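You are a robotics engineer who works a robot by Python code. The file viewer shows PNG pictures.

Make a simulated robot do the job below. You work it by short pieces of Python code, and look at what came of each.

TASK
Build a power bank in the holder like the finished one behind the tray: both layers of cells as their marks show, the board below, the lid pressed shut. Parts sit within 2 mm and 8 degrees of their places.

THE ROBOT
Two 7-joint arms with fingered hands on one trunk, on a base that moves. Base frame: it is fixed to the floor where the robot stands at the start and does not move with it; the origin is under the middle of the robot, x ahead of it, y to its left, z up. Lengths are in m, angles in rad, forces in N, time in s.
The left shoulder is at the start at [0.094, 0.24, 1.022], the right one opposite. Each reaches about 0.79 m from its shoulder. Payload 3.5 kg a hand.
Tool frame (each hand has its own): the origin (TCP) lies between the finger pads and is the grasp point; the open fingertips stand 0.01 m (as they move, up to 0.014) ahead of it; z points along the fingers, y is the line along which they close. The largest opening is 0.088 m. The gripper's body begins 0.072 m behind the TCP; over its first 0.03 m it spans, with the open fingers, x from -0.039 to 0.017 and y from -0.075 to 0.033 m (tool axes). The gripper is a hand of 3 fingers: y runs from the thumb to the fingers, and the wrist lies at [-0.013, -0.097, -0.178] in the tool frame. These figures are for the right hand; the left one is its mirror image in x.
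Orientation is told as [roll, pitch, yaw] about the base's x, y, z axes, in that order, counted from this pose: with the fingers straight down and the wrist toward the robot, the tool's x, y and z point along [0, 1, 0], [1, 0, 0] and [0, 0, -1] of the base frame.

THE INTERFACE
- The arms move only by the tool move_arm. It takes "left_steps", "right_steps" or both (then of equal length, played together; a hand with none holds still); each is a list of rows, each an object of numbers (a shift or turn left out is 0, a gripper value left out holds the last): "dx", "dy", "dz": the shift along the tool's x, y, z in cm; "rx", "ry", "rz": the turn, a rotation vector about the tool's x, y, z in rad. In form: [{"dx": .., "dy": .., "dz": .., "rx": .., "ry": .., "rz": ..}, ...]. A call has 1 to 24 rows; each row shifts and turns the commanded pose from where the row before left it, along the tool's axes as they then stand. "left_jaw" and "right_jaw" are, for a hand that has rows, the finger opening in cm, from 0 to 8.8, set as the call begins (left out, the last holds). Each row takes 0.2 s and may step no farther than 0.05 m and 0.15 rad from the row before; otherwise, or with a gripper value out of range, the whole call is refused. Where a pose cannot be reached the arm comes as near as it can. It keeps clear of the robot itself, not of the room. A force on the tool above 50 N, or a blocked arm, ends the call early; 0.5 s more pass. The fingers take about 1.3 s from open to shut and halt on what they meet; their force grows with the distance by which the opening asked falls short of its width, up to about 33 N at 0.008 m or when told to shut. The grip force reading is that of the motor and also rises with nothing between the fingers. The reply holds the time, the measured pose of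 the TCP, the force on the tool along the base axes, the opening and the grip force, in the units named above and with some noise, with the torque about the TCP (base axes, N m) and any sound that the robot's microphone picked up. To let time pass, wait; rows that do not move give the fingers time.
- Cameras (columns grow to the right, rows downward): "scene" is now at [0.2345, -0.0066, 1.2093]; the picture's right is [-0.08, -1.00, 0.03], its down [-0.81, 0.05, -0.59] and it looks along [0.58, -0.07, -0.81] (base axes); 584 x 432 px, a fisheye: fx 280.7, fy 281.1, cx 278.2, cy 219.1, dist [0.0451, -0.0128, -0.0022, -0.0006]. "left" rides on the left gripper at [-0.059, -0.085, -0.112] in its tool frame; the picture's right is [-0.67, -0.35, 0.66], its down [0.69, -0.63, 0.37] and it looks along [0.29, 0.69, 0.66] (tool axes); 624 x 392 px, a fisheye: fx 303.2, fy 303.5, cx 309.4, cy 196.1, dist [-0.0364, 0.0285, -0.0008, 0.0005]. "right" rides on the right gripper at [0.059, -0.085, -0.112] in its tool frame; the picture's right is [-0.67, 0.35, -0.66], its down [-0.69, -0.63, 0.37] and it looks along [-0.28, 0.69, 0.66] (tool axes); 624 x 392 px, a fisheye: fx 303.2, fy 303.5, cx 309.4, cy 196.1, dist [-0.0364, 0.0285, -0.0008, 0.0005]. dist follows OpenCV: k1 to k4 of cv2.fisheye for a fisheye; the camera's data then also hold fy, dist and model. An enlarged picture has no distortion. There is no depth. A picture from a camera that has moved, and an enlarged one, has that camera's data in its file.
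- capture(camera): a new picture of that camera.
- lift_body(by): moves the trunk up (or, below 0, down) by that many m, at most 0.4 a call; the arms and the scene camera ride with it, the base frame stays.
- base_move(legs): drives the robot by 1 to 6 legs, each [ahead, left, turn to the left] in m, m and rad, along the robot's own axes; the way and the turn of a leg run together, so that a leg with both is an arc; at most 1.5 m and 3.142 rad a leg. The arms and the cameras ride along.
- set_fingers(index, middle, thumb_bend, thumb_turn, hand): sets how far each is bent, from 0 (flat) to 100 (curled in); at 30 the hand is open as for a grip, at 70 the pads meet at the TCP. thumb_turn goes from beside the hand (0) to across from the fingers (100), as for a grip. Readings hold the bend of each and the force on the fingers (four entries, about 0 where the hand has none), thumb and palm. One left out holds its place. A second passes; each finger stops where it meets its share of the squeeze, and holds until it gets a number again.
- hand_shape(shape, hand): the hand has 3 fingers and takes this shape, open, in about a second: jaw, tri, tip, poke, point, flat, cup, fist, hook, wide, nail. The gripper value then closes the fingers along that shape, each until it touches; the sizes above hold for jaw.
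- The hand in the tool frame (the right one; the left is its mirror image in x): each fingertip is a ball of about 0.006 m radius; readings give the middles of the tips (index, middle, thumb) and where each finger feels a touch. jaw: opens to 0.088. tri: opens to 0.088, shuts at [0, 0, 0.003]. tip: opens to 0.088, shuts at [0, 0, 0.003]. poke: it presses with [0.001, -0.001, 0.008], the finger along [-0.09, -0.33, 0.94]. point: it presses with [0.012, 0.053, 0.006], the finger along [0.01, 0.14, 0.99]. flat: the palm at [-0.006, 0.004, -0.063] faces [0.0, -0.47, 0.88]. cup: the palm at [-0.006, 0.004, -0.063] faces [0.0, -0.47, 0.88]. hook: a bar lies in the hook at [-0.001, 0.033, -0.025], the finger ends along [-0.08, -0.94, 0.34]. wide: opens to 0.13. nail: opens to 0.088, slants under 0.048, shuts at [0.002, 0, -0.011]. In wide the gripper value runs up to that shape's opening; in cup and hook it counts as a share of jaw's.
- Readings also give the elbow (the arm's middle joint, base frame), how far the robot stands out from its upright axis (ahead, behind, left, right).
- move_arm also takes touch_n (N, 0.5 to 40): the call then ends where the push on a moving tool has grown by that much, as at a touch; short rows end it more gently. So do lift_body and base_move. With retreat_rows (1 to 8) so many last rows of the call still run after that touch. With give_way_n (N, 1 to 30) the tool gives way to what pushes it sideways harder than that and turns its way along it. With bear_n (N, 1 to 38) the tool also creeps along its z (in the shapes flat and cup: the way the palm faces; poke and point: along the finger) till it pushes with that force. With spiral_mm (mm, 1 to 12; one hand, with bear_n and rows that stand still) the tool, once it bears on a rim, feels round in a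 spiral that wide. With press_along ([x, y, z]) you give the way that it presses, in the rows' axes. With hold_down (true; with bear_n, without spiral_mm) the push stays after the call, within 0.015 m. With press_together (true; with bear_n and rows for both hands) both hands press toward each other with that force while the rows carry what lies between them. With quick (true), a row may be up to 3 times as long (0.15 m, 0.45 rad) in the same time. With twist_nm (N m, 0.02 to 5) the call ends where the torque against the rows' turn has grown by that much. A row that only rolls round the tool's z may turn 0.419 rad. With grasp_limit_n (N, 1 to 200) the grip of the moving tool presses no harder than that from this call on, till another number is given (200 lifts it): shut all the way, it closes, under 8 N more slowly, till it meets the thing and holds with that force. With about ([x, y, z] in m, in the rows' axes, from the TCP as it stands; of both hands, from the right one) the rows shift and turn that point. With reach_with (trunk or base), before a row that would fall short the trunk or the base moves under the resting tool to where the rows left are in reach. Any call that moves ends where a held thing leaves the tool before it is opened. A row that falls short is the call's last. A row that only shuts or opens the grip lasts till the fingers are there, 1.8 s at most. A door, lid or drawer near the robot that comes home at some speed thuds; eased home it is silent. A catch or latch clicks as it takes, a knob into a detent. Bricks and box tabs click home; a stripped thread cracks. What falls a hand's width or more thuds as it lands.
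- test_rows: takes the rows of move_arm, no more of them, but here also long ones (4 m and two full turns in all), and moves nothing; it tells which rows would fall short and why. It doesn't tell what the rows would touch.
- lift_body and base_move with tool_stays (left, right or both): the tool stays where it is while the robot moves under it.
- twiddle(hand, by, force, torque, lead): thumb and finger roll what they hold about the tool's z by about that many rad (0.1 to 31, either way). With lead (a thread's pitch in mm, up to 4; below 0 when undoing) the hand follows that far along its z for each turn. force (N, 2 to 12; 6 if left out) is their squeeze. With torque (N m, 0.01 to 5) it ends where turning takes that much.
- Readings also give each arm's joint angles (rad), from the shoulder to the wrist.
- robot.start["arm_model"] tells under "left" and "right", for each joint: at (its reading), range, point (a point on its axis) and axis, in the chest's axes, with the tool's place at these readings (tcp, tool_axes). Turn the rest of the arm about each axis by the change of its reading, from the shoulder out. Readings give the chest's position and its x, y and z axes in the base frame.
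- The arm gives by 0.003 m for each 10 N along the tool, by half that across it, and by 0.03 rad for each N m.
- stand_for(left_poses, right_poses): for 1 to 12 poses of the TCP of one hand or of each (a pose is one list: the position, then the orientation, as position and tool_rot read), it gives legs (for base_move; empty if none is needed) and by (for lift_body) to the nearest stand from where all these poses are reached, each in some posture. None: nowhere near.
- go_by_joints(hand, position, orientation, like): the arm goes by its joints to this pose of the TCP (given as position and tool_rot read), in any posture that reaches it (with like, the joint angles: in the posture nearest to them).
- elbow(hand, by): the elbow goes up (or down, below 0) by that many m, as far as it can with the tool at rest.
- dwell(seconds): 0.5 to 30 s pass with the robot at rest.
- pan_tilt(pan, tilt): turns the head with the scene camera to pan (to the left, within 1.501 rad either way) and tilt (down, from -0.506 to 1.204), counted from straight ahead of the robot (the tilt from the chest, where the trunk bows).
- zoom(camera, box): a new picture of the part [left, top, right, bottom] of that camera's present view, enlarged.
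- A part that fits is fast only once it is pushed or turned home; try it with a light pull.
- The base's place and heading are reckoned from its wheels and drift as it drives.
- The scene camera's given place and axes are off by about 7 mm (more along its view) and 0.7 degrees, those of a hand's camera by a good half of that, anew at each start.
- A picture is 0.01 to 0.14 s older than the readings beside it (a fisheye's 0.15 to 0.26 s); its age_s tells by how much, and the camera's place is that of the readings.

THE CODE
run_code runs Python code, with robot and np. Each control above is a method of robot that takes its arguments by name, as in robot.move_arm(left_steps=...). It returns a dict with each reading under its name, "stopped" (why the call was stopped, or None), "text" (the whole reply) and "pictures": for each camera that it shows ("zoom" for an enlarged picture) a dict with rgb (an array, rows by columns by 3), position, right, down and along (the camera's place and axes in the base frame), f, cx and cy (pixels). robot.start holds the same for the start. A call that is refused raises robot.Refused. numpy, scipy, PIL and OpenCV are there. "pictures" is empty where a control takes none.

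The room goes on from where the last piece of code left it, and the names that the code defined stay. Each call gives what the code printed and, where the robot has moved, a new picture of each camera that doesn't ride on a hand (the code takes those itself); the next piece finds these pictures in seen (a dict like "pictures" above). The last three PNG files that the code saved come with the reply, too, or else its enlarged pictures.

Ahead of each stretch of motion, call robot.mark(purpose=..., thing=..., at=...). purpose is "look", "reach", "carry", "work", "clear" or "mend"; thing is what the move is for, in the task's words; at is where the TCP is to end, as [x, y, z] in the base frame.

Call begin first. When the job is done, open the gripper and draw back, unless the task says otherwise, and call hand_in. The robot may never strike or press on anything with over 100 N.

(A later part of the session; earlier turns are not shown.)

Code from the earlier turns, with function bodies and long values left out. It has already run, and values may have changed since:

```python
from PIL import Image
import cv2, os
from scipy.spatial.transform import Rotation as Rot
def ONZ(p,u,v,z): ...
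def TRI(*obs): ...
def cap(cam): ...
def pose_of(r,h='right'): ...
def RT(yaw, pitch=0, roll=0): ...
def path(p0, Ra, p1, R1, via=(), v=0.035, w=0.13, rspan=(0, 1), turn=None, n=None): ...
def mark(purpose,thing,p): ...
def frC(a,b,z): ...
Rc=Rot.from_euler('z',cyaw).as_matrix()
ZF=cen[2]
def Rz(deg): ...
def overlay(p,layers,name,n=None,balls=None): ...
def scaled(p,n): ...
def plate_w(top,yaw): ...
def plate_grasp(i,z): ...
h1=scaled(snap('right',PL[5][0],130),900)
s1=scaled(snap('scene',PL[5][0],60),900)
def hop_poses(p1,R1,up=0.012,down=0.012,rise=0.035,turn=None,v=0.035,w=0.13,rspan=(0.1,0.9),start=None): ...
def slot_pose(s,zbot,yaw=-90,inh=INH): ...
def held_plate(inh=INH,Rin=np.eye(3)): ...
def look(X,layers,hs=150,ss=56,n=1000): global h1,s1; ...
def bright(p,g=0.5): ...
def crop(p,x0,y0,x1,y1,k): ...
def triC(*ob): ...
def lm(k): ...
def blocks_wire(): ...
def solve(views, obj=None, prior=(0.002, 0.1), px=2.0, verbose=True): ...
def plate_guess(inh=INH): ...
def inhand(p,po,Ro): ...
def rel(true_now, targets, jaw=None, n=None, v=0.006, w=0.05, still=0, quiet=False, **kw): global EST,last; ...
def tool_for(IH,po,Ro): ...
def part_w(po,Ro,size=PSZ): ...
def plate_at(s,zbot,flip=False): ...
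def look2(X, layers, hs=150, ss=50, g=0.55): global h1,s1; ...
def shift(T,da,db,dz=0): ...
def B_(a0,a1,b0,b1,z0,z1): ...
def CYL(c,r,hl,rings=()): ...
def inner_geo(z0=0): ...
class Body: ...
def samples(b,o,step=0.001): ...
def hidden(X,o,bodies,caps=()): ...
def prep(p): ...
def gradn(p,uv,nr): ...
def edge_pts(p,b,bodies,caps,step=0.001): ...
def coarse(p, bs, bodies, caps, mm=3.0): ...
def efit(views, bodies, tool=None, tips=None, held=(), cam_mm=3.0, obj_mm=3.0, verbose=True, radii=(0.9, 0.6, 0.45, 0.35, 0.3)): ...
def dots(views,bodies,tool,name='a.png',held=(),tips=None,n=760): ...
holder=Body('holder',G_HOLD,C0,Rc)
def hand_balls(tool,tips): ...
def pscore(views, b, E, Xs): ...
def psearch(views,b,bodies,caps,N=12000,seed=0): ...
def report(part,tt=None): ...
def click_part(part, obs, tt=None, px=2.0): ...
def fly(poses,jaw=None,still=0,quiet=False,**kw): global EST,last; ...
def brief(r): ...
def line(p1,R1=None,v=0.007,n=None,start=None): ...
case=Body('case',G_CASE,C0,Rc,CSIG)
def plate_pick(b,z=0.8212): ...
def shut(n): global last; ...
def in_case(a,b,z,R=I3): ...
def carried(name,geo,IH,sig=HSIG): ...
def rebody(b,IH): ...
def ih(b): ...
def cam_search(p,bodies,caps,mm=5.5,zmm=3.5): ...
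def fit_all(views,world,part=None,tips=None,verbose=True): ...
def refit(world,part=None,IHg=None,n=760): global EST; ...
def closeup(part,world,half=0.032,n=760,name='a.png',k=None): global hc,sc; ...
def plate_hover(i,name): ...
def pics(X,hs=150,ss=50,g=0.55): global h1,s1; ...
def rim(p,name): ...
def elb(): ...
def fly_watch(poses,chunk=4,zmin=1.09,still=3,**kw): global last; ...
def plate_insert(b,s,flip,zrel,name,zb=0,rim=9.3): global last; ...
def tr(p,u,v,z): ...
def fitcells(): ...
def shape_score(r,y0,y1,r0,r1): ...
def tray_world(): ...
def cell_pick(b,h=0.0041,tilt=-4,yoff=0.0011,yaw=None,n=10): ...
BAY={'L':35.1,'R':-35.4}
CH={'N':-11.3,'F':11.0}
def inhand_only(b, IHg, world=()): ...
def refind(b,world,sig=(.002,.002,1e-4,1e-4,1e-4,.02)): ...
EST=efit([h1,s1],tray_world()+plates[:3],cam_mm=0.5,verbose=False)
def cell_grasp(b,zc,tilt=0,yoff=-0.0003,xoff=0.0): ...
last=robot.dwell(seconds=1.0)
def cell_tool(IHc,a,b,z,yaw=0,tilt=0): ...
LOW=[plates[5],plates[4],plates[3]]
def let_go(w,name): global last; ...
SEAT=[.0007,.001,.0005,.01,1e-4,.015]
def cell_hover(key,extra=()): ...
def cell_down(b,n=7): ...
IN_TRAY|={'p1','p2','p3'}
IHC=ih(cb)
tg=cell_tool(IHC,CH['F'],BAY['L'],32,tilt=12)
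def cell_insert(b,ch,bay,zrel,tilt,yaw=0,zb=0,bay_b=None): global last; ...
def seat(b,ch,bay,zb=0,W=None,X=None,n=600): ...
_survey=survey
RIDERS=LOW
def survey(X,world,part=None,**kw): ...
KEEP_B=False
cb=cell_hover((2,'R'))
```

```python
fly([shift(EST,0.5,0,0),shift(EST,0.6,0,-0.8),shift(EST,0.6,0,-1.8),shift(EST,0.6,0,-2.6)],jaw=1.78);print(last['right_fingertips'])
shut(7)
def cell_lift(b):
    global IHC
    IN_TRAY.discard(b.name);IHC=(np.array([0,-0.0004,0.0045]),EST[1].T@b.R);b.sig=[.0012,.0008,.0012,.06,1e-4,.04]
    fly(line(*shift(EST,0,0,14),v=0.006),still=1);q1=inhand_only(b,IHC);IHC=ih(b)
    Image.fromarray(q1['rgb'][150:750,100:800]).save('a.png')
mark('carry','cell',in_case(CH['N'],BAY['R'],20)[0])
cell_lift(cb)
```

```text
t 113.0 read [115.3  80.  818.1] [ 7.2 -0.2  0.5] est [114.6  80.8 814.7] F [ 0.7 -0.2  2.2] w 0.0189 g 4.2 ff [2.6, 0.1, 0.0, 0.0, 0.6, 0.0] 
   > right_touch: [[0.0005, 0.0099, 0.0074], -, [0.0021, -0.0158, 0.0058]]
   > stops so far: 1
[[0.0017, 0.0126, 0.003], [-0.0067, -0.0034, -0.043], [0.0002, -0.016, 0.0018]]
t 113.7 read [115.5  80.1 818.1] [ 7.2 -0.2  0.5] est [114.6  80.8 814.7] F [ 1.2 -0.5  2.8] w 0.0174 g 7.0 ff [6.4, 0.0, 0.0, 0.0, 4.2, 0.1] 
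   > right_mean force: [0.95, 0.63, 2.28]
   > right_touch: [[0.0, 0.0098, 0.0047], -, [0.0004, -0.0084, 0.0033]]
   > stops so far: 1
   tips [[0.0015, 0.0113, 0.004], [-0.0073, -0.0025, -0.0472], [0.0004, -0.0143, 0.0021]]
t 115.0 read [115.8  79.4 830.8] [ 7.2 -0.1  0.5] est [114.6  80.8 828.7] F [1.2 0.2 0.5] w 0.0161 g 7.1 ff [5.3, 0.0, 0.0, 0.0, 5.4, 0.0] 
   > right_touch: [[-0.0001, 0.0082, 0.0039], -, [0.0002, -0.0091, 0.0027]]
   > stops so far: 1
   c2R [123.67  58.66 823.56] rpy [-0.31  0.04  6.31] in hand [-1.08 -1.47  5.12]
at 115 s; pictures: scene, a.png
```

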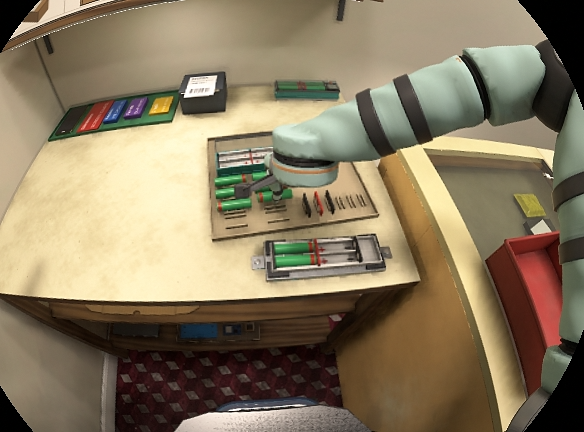

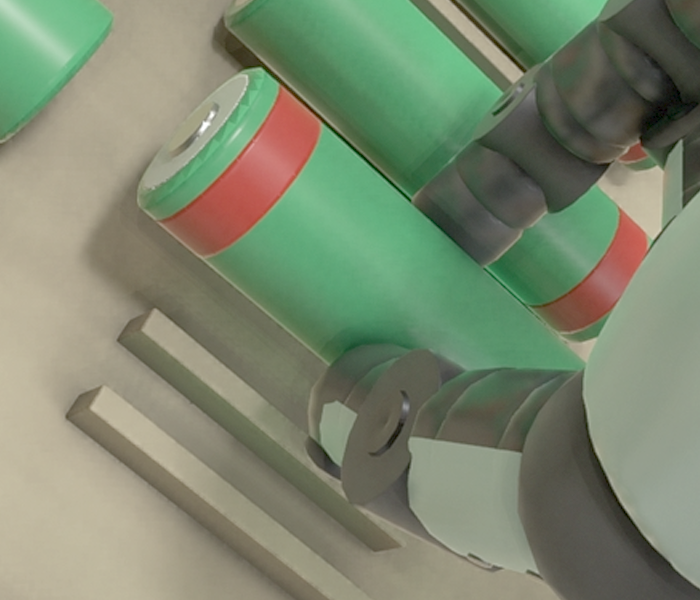

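```python
def cell_carry(b,ch,bay,tilt,yaw=0,zb=0,W=None,turn=None,n=700):
    tg=cell_tool(IHC,CH[ch],BAY[bay],zb+32,yaw,tilt)
    ps_=hop_poses(*tg,up=0.0,down=0.005,rise=0.016,v=0.03,start=EST)
    fly(ps_,still=2)
    b.sig=[.001,.001,.0015,.04,1e-4,.04]
    survey(in_case(CH[ch]/2,BAY[bay],zb+18)[0],W or [holder,case]+LOW,b,hs=200,ss=75,n=n,IHg=IHC);print(elb())
cell_carry(cb,'N','R',7)
```

```text
t 117.1 read [-17.7 -17.5 852.5] [1.  6.8 0.6] est [-18.7 -15.7 849.4] F [-0.2  0.3  0. ] w 0.0148 g 6.7 ff [5.1, 0.1, 0.0, 0.1, 4.9, 0.0] 
   > right_mean force: [0.32, -0.64, -0.63]
   > right_touch: [[0.0006, 0.0081, 0.0045], -, [0.0013, -0.0089, 0.0034]]
   > stops so far: 1
coarse [ 0.6 -2.1 -0.1]
tool off [ 0.1  0.  -0.5 -2.3  3.5  1.5] true [-17.7 -18.5 849.4] [0.73 7.2  0.42]
   [('right', 'holder', 145, 166, 0.16), ('right', 'case', 1242, 1361, 0.08), ('right', 'p5', 136, 163, 0.11), ('right', 'p4', 23, 38, 0.09), ('right', 'c1R', 78, 140, 0.23), ('right', 'c1L', 120, 128, 0.1), ('scene', 'holder', 66, 77, 0.12), ('scene', 'case', 1172, 1255, 0.16), ('scene', 'p5', 93, 136, 0.1), ('scene', 'p4', 30, 44, 0.16), ('scene', 'c1R', 80, 96, 0.21), ('scene', 'c1L', 110, 112, 0.06)]
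   case [ -0.82  -0.5  812.45] rpy [ 0.   -0.    0.15] sd [0.04 0.04 0.01] [0.   0.   0.03]
   scores [1.5, 1.5, 1.5] 1.52
   c2R [-11.36 -38.07 844.91] rpy [-0.86  7.3  -3.14] in hand [-0.63 -1.96  4.77]
   true-read [-0.1 -1.  -3.1]
[-0.1278 -0.2612  1.2171]
at 117 s; pictures: scene, a.png
```

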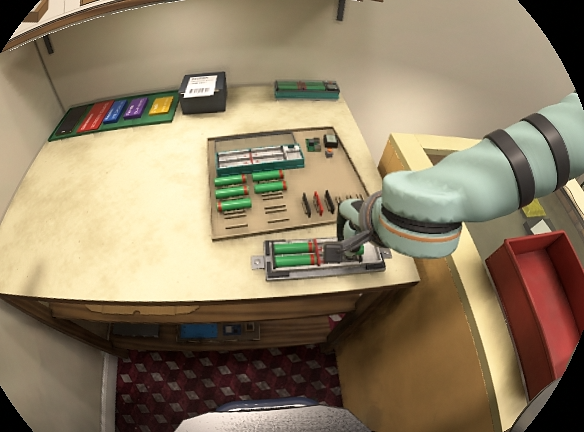

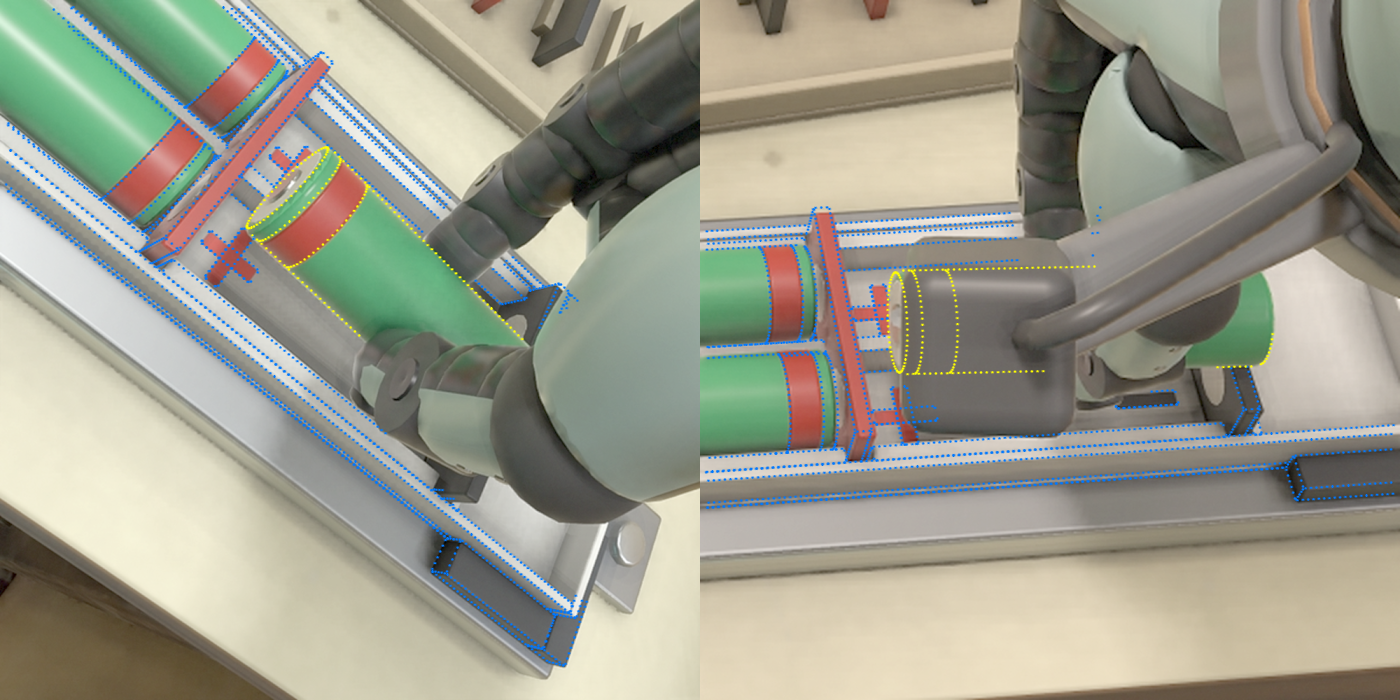

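```python
if cell_insert(cb,'N','R',15.3,7):
    let_go(2.1,'cell');seat(cb,'N','R');LOW.append(cb);os.rename('a.png','c.png')
    cb=cell_hover((2,'L'))
```

```text
t 118.8 read [-19.5 -15.2 833.8] [4.  7.  1.4] est [-18.5 -16.3 832.3] F [0.1 0.4 0.1] w 0.0144 g 7.5 ff [5.1, 0.1, 0.0, 0.1, 5.0, 0.0] 
   > right_touch: [[0.0008, 0.0075, 0.0043], -, [0.0011, -0.0087, 0.0026]]
   > stops so far: 1
t 120.1 read [-19.6 -15.3 833.5] [4.  7.  1.4] est [-18.5 -16.3 832.3] F [-0.4  0.   0.7] w 0.0211 g 0.0 ff [0.0, 0.0, 0.0, 0.0, 0.0, 0.0] 
   > right_mean force: [-0.08, 0.27, -0.15]
   > stops so far: 1
coarse [-0.3 -0.2  0.8]
tool off [ 0.3 -0.  -0.6 -4.9 -5.  -2.8] true [-19.1 -16.2 831.8] [3.81 6.7  0.97]
   [('right', 'holder', 83, 93, 0.16), ('right', 'case', 868, 971, 0.13), ('right', 'p5', 118, 161, 0.1), ('right', 'c1R', 46, 102, 0.12), ('right', 'c1L', 76, 84, 0.13), ('right', 'c2R', 129, 172, 0.09), ('scene', 'holder', 66, 79, 0.14), ('scene', 'case', 759, 1034, 0.12), ('scene', 'p5', 89, 133, 0.14), ('scene', 'p4', 22, 27, 0.09), ('scene', 'c1R', 55, 94, 0.12), ('scene', 'c1L', 81, 94, 0.12), ('scene', 'c2R', 85, 152, 0.14)]
   case [ -0.85  -0.62 812.45] rpy [ 0.   -0.    0.15] sd [0.05 0.05 0.01] [0.   0.   0.04]
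   c2R [-11.94 -35.92 821.34] rpy [-0.32  0.   -0.05] sd [0.22 0.12 0.41] [0.38 0.01 0.27]
   true-read [ 0.4 -0.9 -1.7]
t 122.9 read [104.9 158.2 836.8] [7.  0.2 0.3] est [105.9 156.3 833.9] F [-0.3  0.1 -0.2] w 0.021 g 0.2 ff [0.1, 0.0, 0.0, 0.0, 0.1, 0.0] 
   > right_mean force: [-0.28, -0.35, -0.1]
   > stops so far: 1
coarse [-0.5  2.2  1.7]
tool off [ 0.6 -0.1 -1.   1.  -2.  -4.6] true [105.5 159.  835. ] [ 6.98 -0.12  0.04]
   [('right', 'c2L', 173, 185, 0.1), ('right', 'c3L', 202, 236, 0.14), ('right', 'c4L', 148, 162, 0.15), ('right', 'c4R', 11, 46, 0.22), ('scene', 'c2L', 188, 206, 0.09), ('scene', 'c3L', 48, 59, 0.12), ('scene', 'c3R', 50, 90, 0.12), ('scene', 'c4R', 4, 42, 0.27)]
   true-read [ 0.7  0.8 -1.8]
  found c2L [105.6 156.2 811.9] 2.28
at 123 s; pictures: scene, c.png, a.png
```

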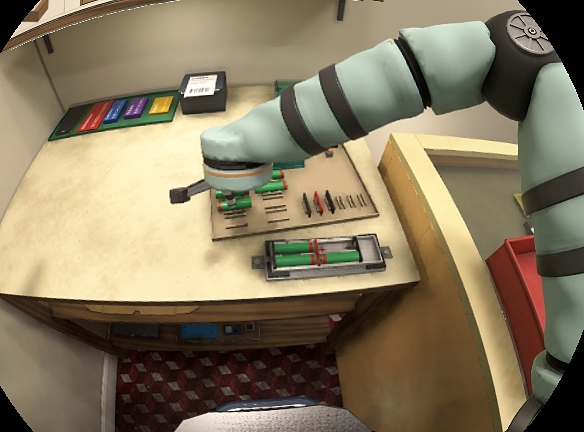

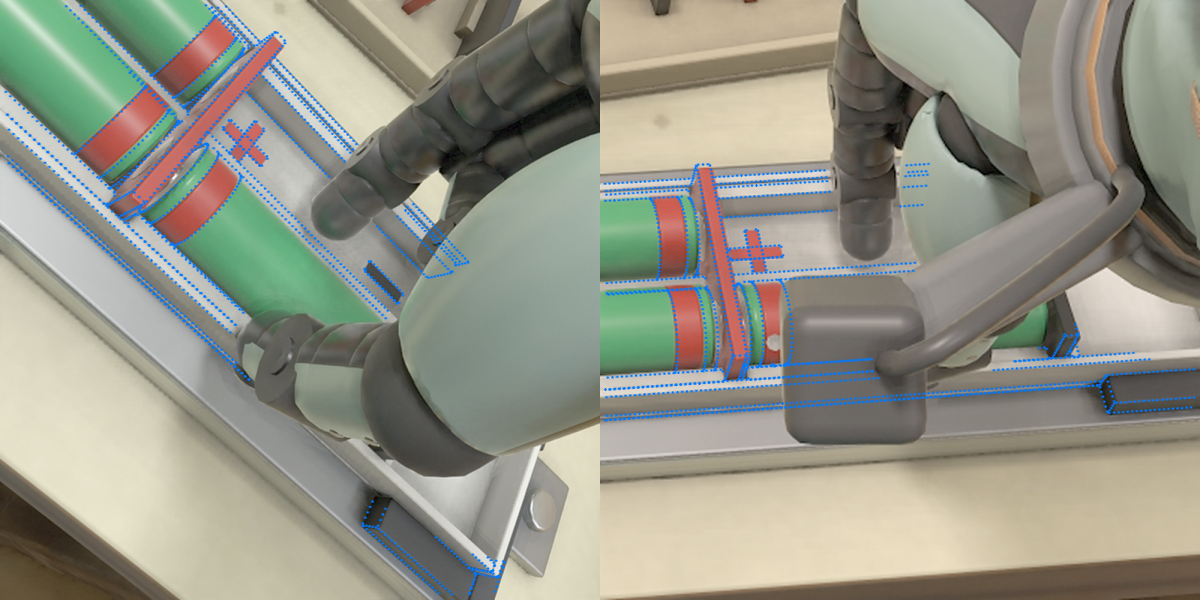

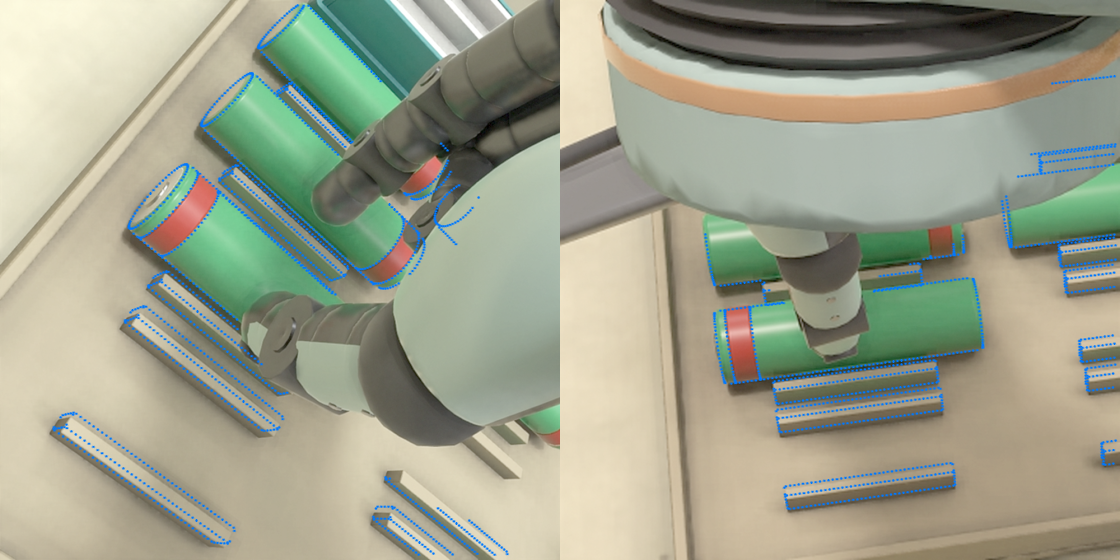

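```python
def cell_take(b):
    tg=cell_grasp(b,0.003,yoff=-0.0008);t0=shift(tg,0,0,3.6);t1=(np.r_[tg[0][:2],EST[0][2]-0.005],tg[1])
    fly(line(*t1,n=1)+line(*t0,v=0.005,start=t1),touch_n=5)
    z=EST[0][2]-tg[0][2]
    fly([shift(tg,0,0,z*1e3*f) for f in(0.8,0.4,0)],jaw=1.78)
    shut(7)
cell_take(cb)
mark('carry','cell',in_case(CH['F'],BAY['R'],22)[0])
cell_lift(cb);os.remove('a.png')
assert IHC[0][2]<0.0062 and last['right_grip_force']>4
cell_carry(cb,'F','R',12)
```

```text
t 124.3 read [107.6 155.9 821.2] [7.6 0.3 0.2] est [106.4 156.3 818.5] F [-0.4  0.4 -0.2] w 0.021 g 0.1 ff [0.1, 0.0, 0.0, 0.0, 0.1, 0.0] 
   > stops so far: 1
t 125.4 read [107.3 154.7 818.3] [7.6 0.3 0.2] est [106.4 156.3 814.9] F [ 0.1 -0.3 -0.2] w 0.0167 g 0.0 ff [0.0, 0.0, 0.0, 0.0, 0.5, 0.0] 
   > right_touch: [-, -, [-0.0003, -0.0127, 0.0077]]
   > stops so far: 1
t 126.5 read [107.  154.7 818.6] [7.6 0.3 0.2] est [106.4 156.3 814.9] F [-1.1 -0.7  0.6] w 0.0148 g 6.7 ff [5.3, 0.0, 0.1, 0.1, 6.4, 0.0] 
   > right_mean force: [-0.75, -0.59, 0.26]
   > right_touch: [[0.0, 0.0092, 0.0039], -, [0.0004, -0.0077, 0.0034]]
   > stops so far: 1
   tips [[0.0004, 0.0131, 0.0029], [-0.0078, -0.0023, -0.0439], [-0.0002, -0.0126, 0.0021]]
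t 127.6 read [106.5 155.  831. ] [7.6 0.1 0.3] est [106.4 156.3 828.9] F [ 1.1  0.1 -0.5] w 0.0147 g 6.9 ff [5.6, 0.0, 0.0, 0.0, 5.4, 0.1] 
   > right_touch: [[0.0, 0.0102, 0.0038], -, [0.0003, -0.0078, 0.0045]]
   > stops so far: 1
   c2L [118.07 135.1  823.35] rpy [-0.31  0.04  5.57] in hand [-0.35  0.12  5.53]
t 129.5 read [ 40.3  42.8 866.4] [4.4 7.7 1.1] est [ 40.2  44.  864.3] F [-0.1 -0.3 -0.2] w 0.0054 g 0.1 ff [0.0, 0.0, 0.0, 0.0, 0.0, 0.1] STOP stopped in row 8 (right hand): the held thing left the tool; the commanded pose is now the
   > stops so far: 1
coarse [-1.3 -2.1  1.1]
tool off [-0.3 -0.1 -0.4  0.3 -4.4  2.6] true [ 38.9  41.3 865.1] [4.08 7.38 0.74]
   [('right', 'holder', 70, 99, 0.26), ('right', 'case', 1100, 1130, 0.12), ('right', 'p5', 101, 122, 0.15), ('right', 'p4', 36, 42, 0.11), ('right', 'c1R', 67, 130, 0.11), ('right', 'c1L', 113, 175, 0.15), ('right', 'c2R', 115, 127, 0.12), ('scene', 'holder', 69, 108, 0.16), ('scene', 'case', 1391, 1532, 0.14), ('scene', 'p5', 34, 133, 0.19), ('scene', 'p4', 47, 130, 0.22), ('scene', 'c1R', 60, 92, 0.14), ('scene', 'c1L', 61, 93, 0.2), ('scene', 'c2R', 107, 236, 0.12)]
   case [ -0.81  -0.66 812.45] rpy [ 0.   -0.   -0.09] sd [0.02 0.06 0.01] [0.   0.   0.03]
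   scores [0.63, 0.62, 0.62] 0.69
   c2L [ 47.98  20.11 854.26] rpy [-0.84  7.48  1.49] in hand [-1.43  0.64 10.8 ]
   true-read [-1.5 -1.6 -1.3]
[-0.1005 -0.212   1.2162]
at 129 s; pictures: scene, a.png
```

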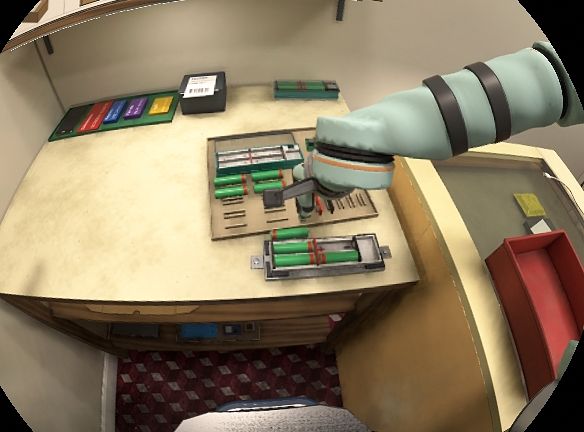

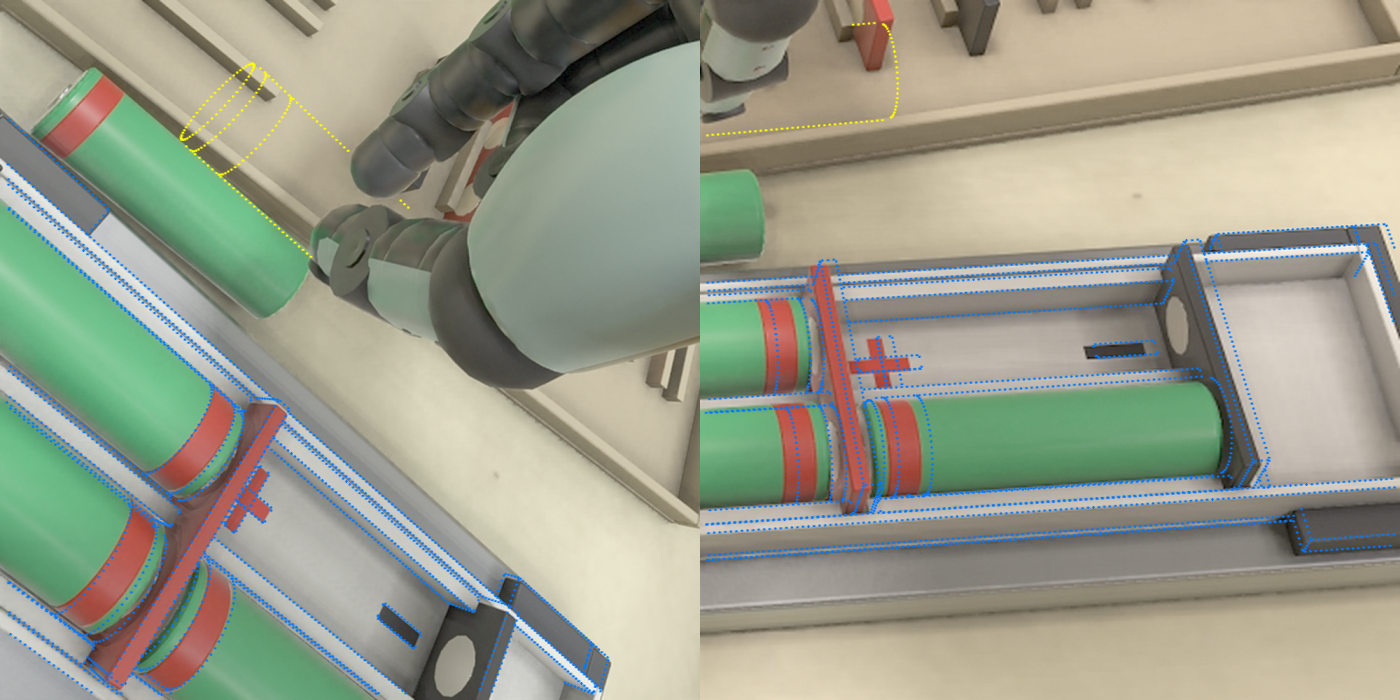

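```python
last=robot.dwell(seconds=0.6);brief(last)
case.p,case.R=frC(-0.0007,-0.0005,ZF),Rc@Rz(0.1)
rd=pose_of(last);EST=(rd[0]+np.array([-0.001,-0.001,-0.0015]),rd[1])
V=pics(np.array([0.03,0.06,0.812]),230,85)
c0=ONZ(cap('scene'),290.5,232.5,0.8091);print(c0)
cb.p,cb.R=c0,Rz(3);cb.sig=[.003,.003,.001,.03,1e-4,.05]
gh=cb.copy();gh.use=False;gh.sig=None
EST=fit_all(V,[holder,case,gh]+LOW)
for k in range(2):
    x,s=psearch(V,cb,[holder,case,cb]+LOW,hand_balls(EST,last['right_fingertips']));cb.p=cb.p+x[:3];cb.R=Rot.from_rotvec(x[3:]).as_matrix()@cb.R;report(cb);cb.sig=[.001,.001,.001,.02,1e-4,.02]
print(cb.p,s)
dots(V,[holder,case,cb]+LOW,EST,held=[cb],n=900)
```

```text
t 130.1 read [ 40.   42.7 866.6] [4.4 7.6 1.1] est [ 38.9  41.3 865.1] F [-0.1 -0.3  0.5] w 0.0 g 6.7 ff [0.0, 0.0, 0.1, 0.0, 0.0, 0.1] 
   > right_mean force: [0.21, 0.43, 0.22]
   > stops so far: 1
[0.041  0.0559 0.8091]
coarse [-0.  -0.5  0.4]
tool off [-0.2  0.2 -0.3 -6.  -5.6 -0.1] true [ 38.9  41.5 865.1] [4.3  7.33 0.78]
   [('right', 'holder', 214, 306, 0.29), ('right', 'case', 1863, 1928, 0.13), ('right', 'p6', 144, 181, 0.14), ('right', 'p5', 103, 124, 0.08), ('right', 'p4', 25, 26, 0.29), ('right', 'c1R', 191, 258, 0.21), ('right', 'c1L', 246, 258, 0.25), ('right', 'c2R', 138, 158, 0.23), ('scene', 'holder', 328, 357, 0.09), ('scene', 'case', 1355, 1428, 0.18), ('scene', 'p6', 148, 183, 0.17), ('scene', 'p5', 118, 138, 0.2), ('scene', 'c1R', 127, 177, 0.1), ('scene', 'c1L', 165, 185, 0.21), ('scene', 'c2R', 82, 117, 0.19)]
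   case [ -0.65  -0.66 812.45] rpy [ 0.   -0.    0.06] sd [0.02 0.02 0.01] [0.   0.   0.03]
   c2L [ 47.45  37.22 808.34] rpy [-2.28  0.12  2.  ] 
   c2L [ 47.6   37.12 807.63] rpy [-2.87  0.15  2.05] 
[0.0376 0.0569 0.8076] 2.3113641589959895
at 130 s; pictures: scene, a.png
```

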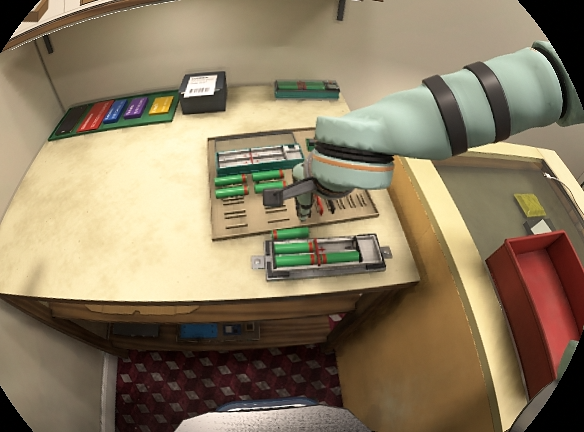

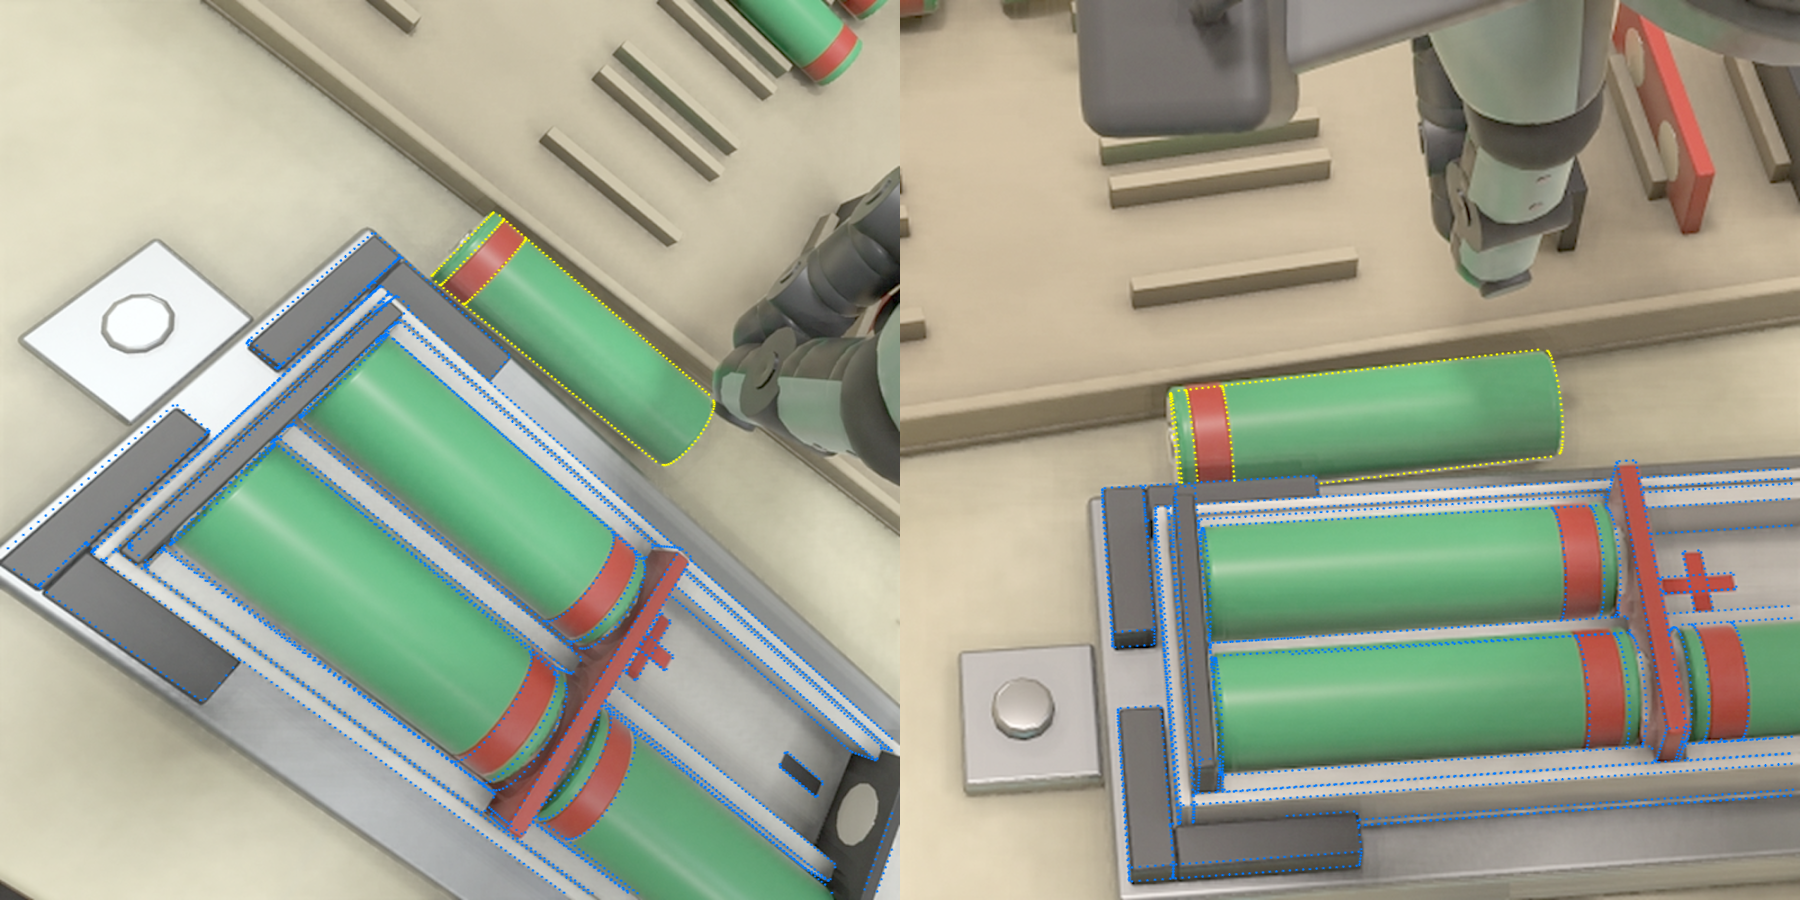

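```python
cb.p[2]=0.8091;cb.R=Rz(2.9);cb.sig=[.002,.001,1e-5,1e-5,1e-5,.02]
x,s=psearch(V,cb,[holder,case,cb]+LOW,hand_balls(EST,last['right_fingertips']));cb.p=cb.p+x[:3];cb.R=Rot.from_rotvec(x[3:]).as_matrix()@cb.R;report(cb);cb.sig=None
def end_grasp(b,zc,yaw=-90,yoff=-0.0003):
    y=np.degrees(np.arctan2(-b.R[0,1],b.R[1,1]));y=(y+90)%180-90
    R=RT(y+yaw);return b.p-R@np.array([0.0003,yoff,zc]),R
tg=end_grasp(cb,0.0067);hv=shift(tg,0,0,24)
mark('mend','cell',tg[0])
ps_=path(EST[0],EST[1],*shift(hv,0,0,8),via=[[hv[0][0],hv[0][1],EST[0][2]]],w=0.14)+line(*hv,n=2,start=shift(hv,0,0,8))
fly(ps_,jaw=7.3,still=2);print(last['right_fingertips'],elb())
cb.sig=[.001,.001,1e-4,1e-4,1e-4,.02]
survey(cb.p+[-0.005,0,0.012],[holder,case,cb]+LOW,hs=260,ss=85,n=760);cb.sig=None
```

```text
c2L [ 47.05  37.72 809.1 ] rpy [-0.   -0.    3.15] 
t 133.9 read [ 37.5  58.  840.4] [-85.8   0.2  -0.3] est [ 36.7  57.2 839.8] F [-0.1  0.4  0. ] w 0.0781 g 0.0 ff [0.1, 0.0, 0.1, 0.0, 0.0, 0.0] 
   > right_mean force: [0.24, -0.28, 0.13]
   > stops so far: 1
[[-0.0003, 0.0386, 0.0047], [-0.0081, -0.003, -0.0396], [-0.0001, -0.0434, 0.0028]] [-0.0674 -0.0723  1.1847]
coarse [-1.3 -0.6  0.7]
tool off [-0.2  0.2  0.4 -0.2 -3.9  4. ] true [ 35.4  56.8 840.3] [-85.79  -0.03   0.22]
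   [('right', 'holder', 152, 160, 0.11), ('right', 'case', 614, 793, 0.11), ('right', 'c2L', 236, 244, 0.14), ('right', 'p5', 18, 62, 0.26), ('right', 'p4', 1, 20, 0.58), ('right', 'c1L', 24, 77, 0.17), ('scene', 'holder', 283, 303, 0.13), ('scene', 'case', 1359, 1471, 0.15), ('scene', 'c2L', 211, 215, 0.11), ('scene', 'p6', 146, 183, 0.17), ('scene', 'p5', 104, 133, 0.21), ('scene', 'c1R', 123, 177, 0.16), ('scene', 'c1L', 165, 177, 0.19), ('scene', 'c2R', 94, 126, 0.19)]
   case [ -0.73  -0.54 812.45] rpy [ 0.   -0.   -0.11] sd [0.04 0.03 0.01] [0.   0.   0.04]
   c2L [ 46.79  37.68 809.24] rpy [-0.   -0.    3.21] sd [0.05 0.05 0.06] [0.01 0.01 0.1 ]
   true-read [-2.1 -1.1 -0.1]
at 134 s; pictures: scene, a.png
```

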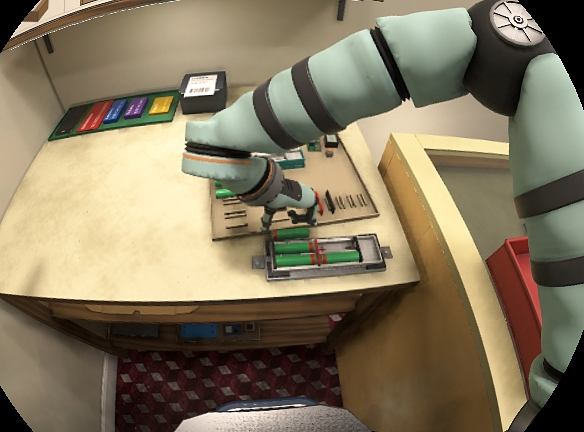

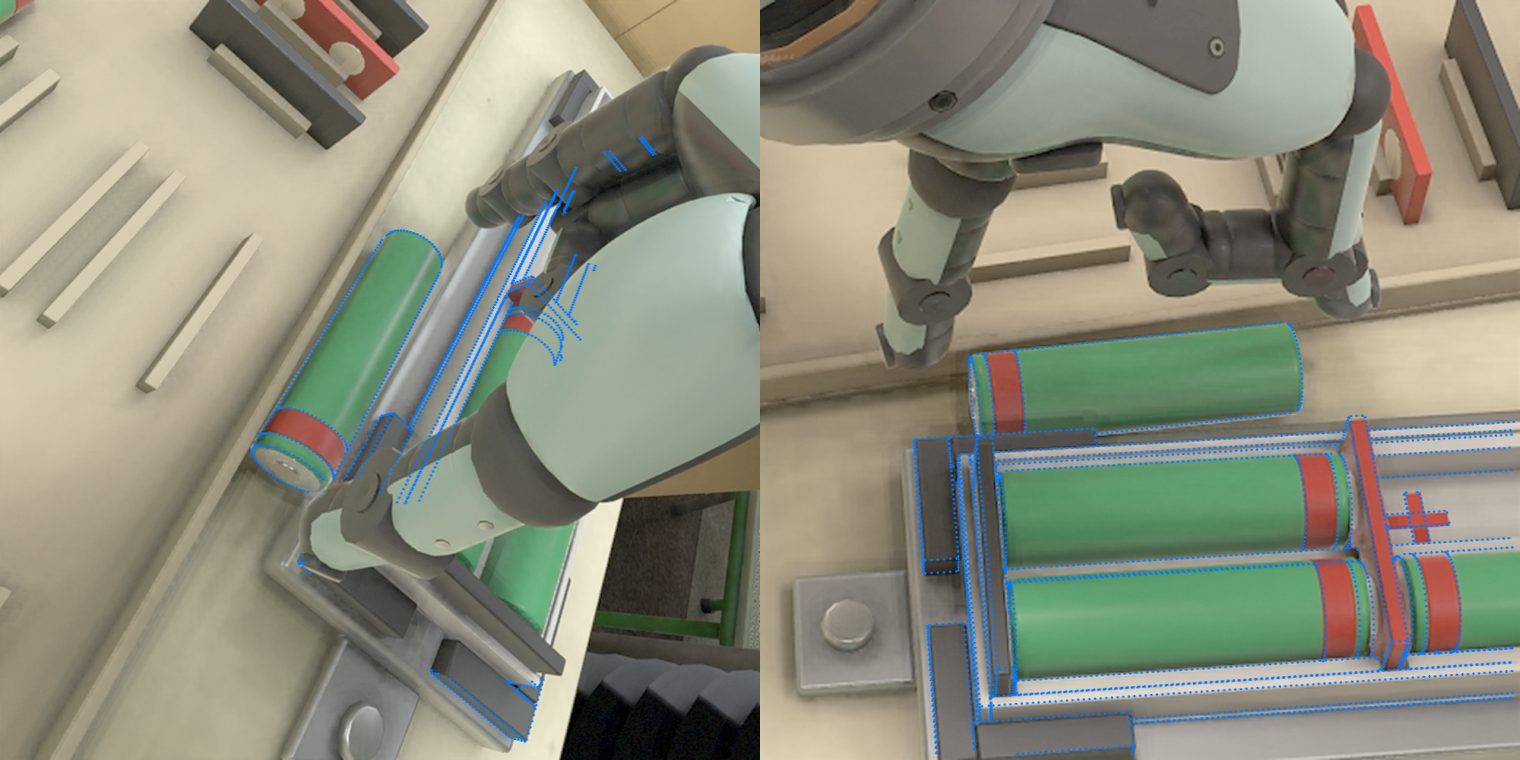

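```python
k=1000/760
for n_,a_,b_ in(('index',(492,202),(1345-760,294)),('thumb',(336,533),(921-760,337))):
    X,e=TRI((h1,a_[0]*k,a_[1]*k),(s1,b_[0]*k,b_[1]*k));print(n_,EST[1].T@(X-EST[0])*1e3,e)
T_=np.array(last['right_fingertips'])[[0,2]]@EST[1].T+EST[0]
Image.fromarray(np.concatenate([overlay(h1,[],None,700,T_),overlay(s1,[],None,700,T_)],1)).save('a.png')
```

```text
index [-0.1937 39.3086  3.7054] [0.87, 0.87]
thumb [ -0.8868 -44.0635   3.5622] [0.96, 0.96]
at 134 s; pictures: a.png
```

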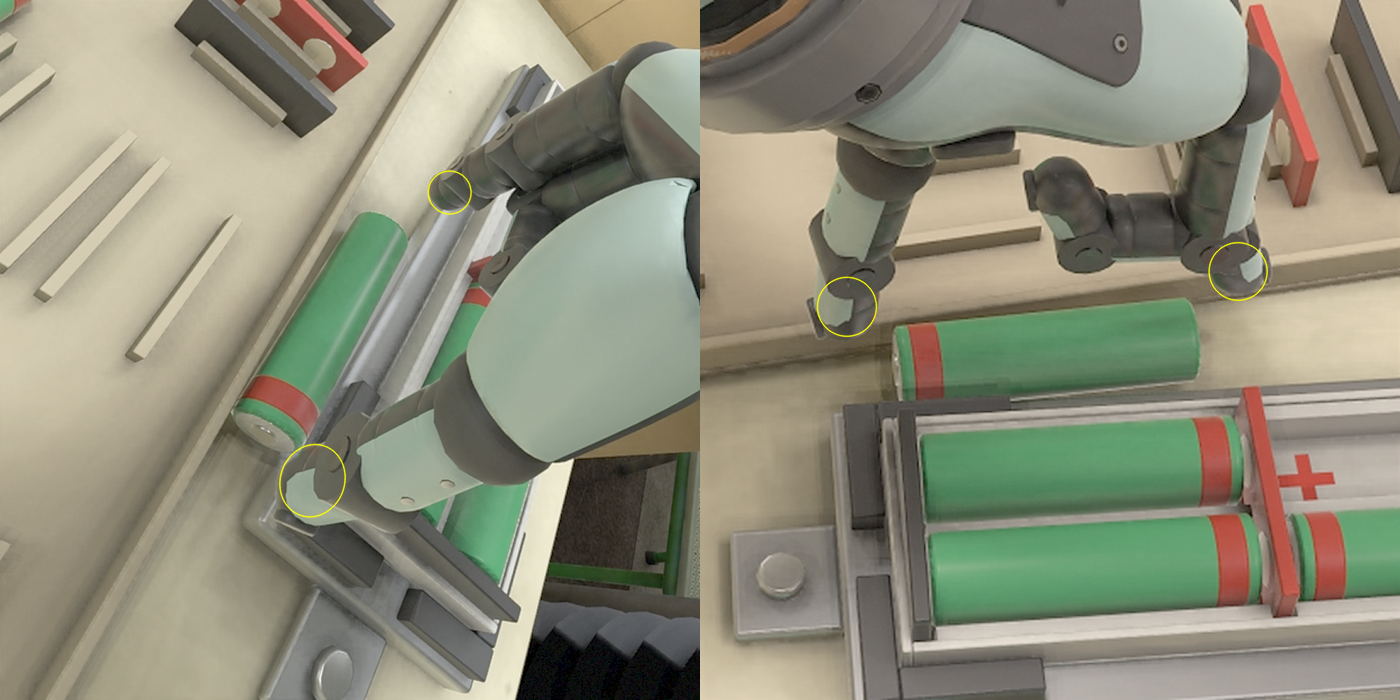

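```python
tg=end_grasp(cb,0.0072,yoff=-0.0024);tg=(tg[0]+tg[1][:,0]*0.0003,tg[1]);t1=(np.r_[tg[0][:2],EST[0][2]-0.007],tg[1])
fly(line(*t1,n=1)+line(*tg,v=0.005,start=t1),touch_n=3)
assert not last['stopped']
shut(10)
IHC=ih(cb)
fly(line(*shift(EST,0,0,16),v=0.006),still=2);print(last['right_fingertips'])
cb.sig=[.001,.0015,.001,.04,1e-4,.03]
survey(EST[0]+[-0.005,0,-0.008],[holder,case]+LOW,cb,hs=260,ss=85,n=760,IHg=IHC)
```

```text
t 135.7 read [ 39.5  55.8 817.3] [-85.8   0.3  -0.3] est [ 36.9  55.1 816.4] F [-0.3 -0.9  0.2] w 0.0781 g 0.0 ff [0.1, 0.0, 0.0, 0.0, 0.0, 0.0] 
   > stops so far: 1
t 136.8 read [ 39.5  55.6 817.7] [-85.8   0.3  -0.3] est [ 36.9  55.1 816.4] F [ 0.4 -0.1  1.3] w 0.0745 g 10.4 ff [5.8, 0.0, 0.0, 0.1, 5.6, 0.0] 
   > right_mean force: [0.03, -0.12, -0.11]
   > right_touch: [[0.0007, 0.031, -0.0001], -, [0.0001, -0.0346, 0.0043]]
   > stops so far: 1
   tips [[-0.0011, 0.0362, 0.0052], [-0.0078, -0.0032, -0.0424], [0.0002, -0.0381, 0.003]]
t 138.2 read [ 37.9  57.  832.6] [-85.8   0.3  -0.3] est [ 36.9  55.1 832.4] F [-0.6 -0.4 -1.1] w 0.0733 g 9.5 ff [7.2, 0.1, 0.0, 0.1, 7.5, 0.0] 
   > right_mean force: [-0.15, 0.14, -0.4]
   > right_touch: [[0.0014, 0.0307, 0.0012], -, [0.0007, -0.0328, 0.0038]]
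   > stops so far: 1
[[-0.0011, 0.0362, 0.0052], [-0.0072, -0.0014, -0.0485], [-0.0002, -0.0371, 0.003]]
coarse [-0.2 -0.  -0.2]
tool off [-0.1  0.1  0.   0.6 -3.   3.1] true [ 36.5  55.7 831.9] [-85.77   0.02   0.18]
   [('right', 'holder', 176, 199, 0.12), ('right', 'case', 582, 803, 0.15), ('right', 'p6', 5, 31, 0.26), ('right', 'p5', 19, 54, 0.18), ('right', 'p4', 2, 16, 0.49), ('right', 'c1L', 12, 49, 0.18), ('scene', 'holder', 249, 266, 0.1), ('scene', 'case', 1382, 1502, 0.17), ('scene', 'p6', 152, 183, 0.18), ('scene', 'p5', 110, 133, 0.19), ('scene', 'c1R', 122, 178, 0.16), ('scene', 'c1L', 180, 193, 0.19), ('scene', 'c2R', 93, 133, 0.23)]
   case [ -0.79  -0.47 812.45] rpy [ 0.   -0.   -0.12] sd [0.05 0.03 0.01] [0.   0.   0.04]
   scores [2.12, 2.12, 2.12] 2.12
   c2L [ 48.59  38.56 823.62] rpy [-0.03 -0.17  2.79] in hand [ 2.19 -2.54  8.32]
   true-read [-1.4 -1.4 -0.7]
at 138 s; pictures: scene, a.png
```

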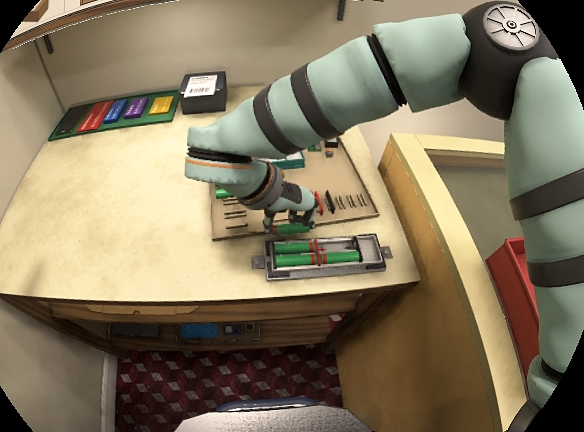

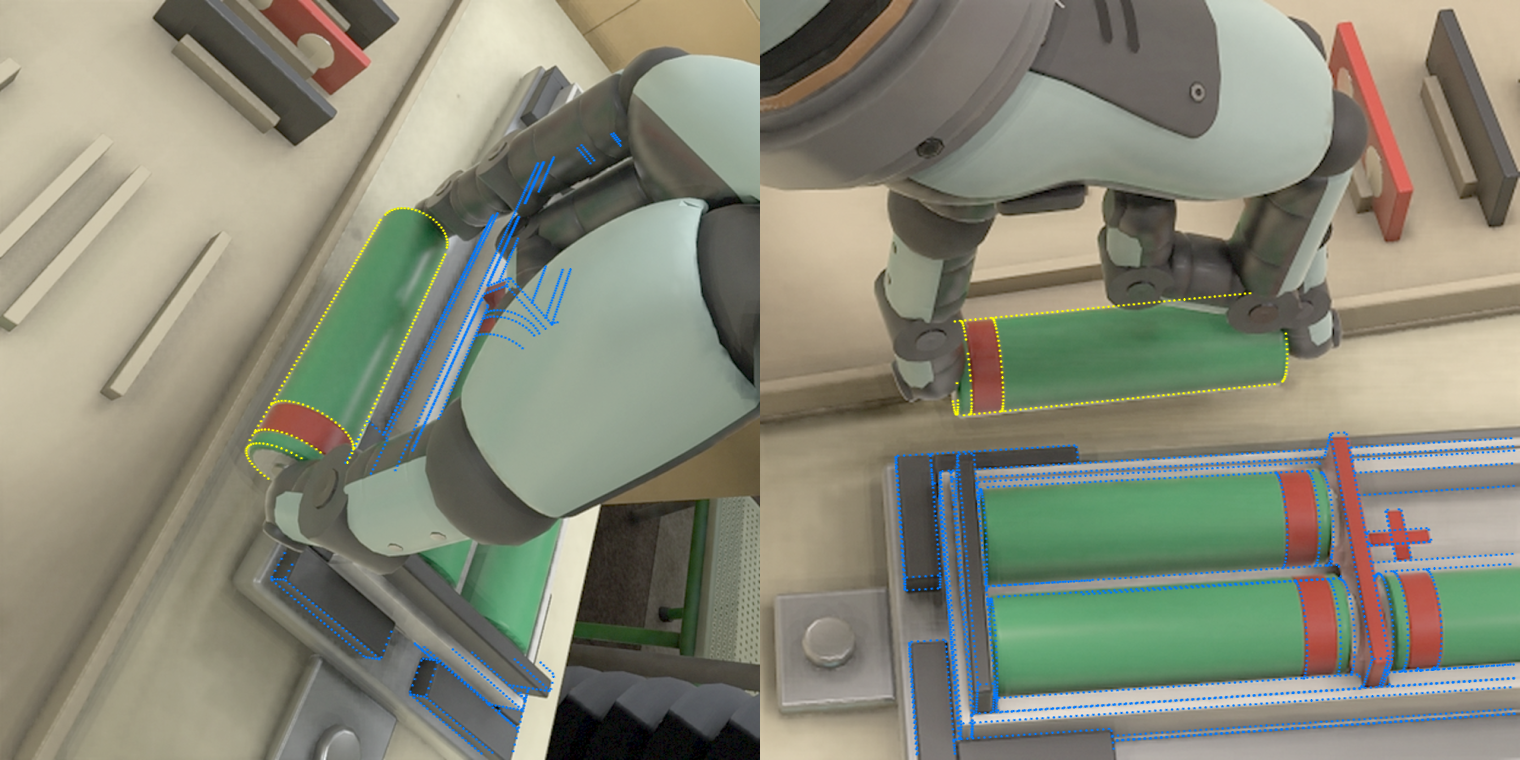

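```python
IHC=ih(cb)
tg=cell_tool(IHC,CH['F'],BAY['R'],32,yaw=-90)
mark('carry','cell',shift(tg,0,0,-11)[0])
fly(hop_poses(*tg,up=0.014,down=0.004,rise=0.006,v=0.016,start=EST),still=2);print(last['right_fingertips'])
survey(in_case(5,BAY['R'],20)[0],[holder,case]+LOW,cb,hs=260,ss=85,n=760,IHg=IHC)
```

```text
t 140.7 read [  2.3 -17.8 854.3] [-89.    0.3  -0.7] est [ -0.9 -19.2 852.8] F [ 0.4 -0.1 -0.8] w 0.0725 g 9.7 ff [7.7, 0.1, 0.0, 0.1, 8.1, 0.0] 
   > right_mean force: [0.08, -0.27, -0.15]
   > right_touch: [[0.0022, 0.0306, 0.0015], -, [0.0007, -0.033, 0.0036]]
   > stops so far: 1
[[0.001, 0.0362, 0.0054], [-0.0072, -0.0014, -0.0485], [-0.0002, -0.0371, 0.003]]
coarse [-1.3 -1.  -0.8]
tool off [ 0.1 -0.1  0.5  7.7  1.5 -6. ] true [ -1.2 -20.1 852.8] [-89.02   0.49  -0.08]
   [('right', 'holder', 208, 223, 0.13), ('right', 'case', 1554, 1600, 0.14), ('right', 'p5', 61, 69, 0.2), ('right', 'p4', 73, 86, 0.19), ('right', 'c1R', 111, 126, 0.16), ('right', 'c1L', 120, 123, 0.15), ('right', 'c2R', 45, 55, 0.25), ('scene', 'holder', 100, 112, 0.2), ('scene', 'case', 1293, 1336, 0.16), ('scene', 'p5', 73, 107, 0.13), ('scene', 'p4', 81, 85, 0.14), ('scene', 'c1R', 80, 102, 0.27), ('scene', 'c1L', 95, 105, 0.13), ('scene', 'c2R', 150, 193, 0.18)]
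   case [ -0.9   -0.65 812.45] rpy [ 0.   -0.    0.09] sd [0.03 0.04 0.01] [0.   0.   0.03]
   scores [1.99, 1.99, 1.99] 2.01
   c2L [ 10.19 -35.94 845.35] rpy [1.7  0.07 0.81] in hand [ 2.54 -3.33  7.47]
   true-read [-3.5 -2.3 -1.5]
at 141 s; pictures: scene, a.png
```

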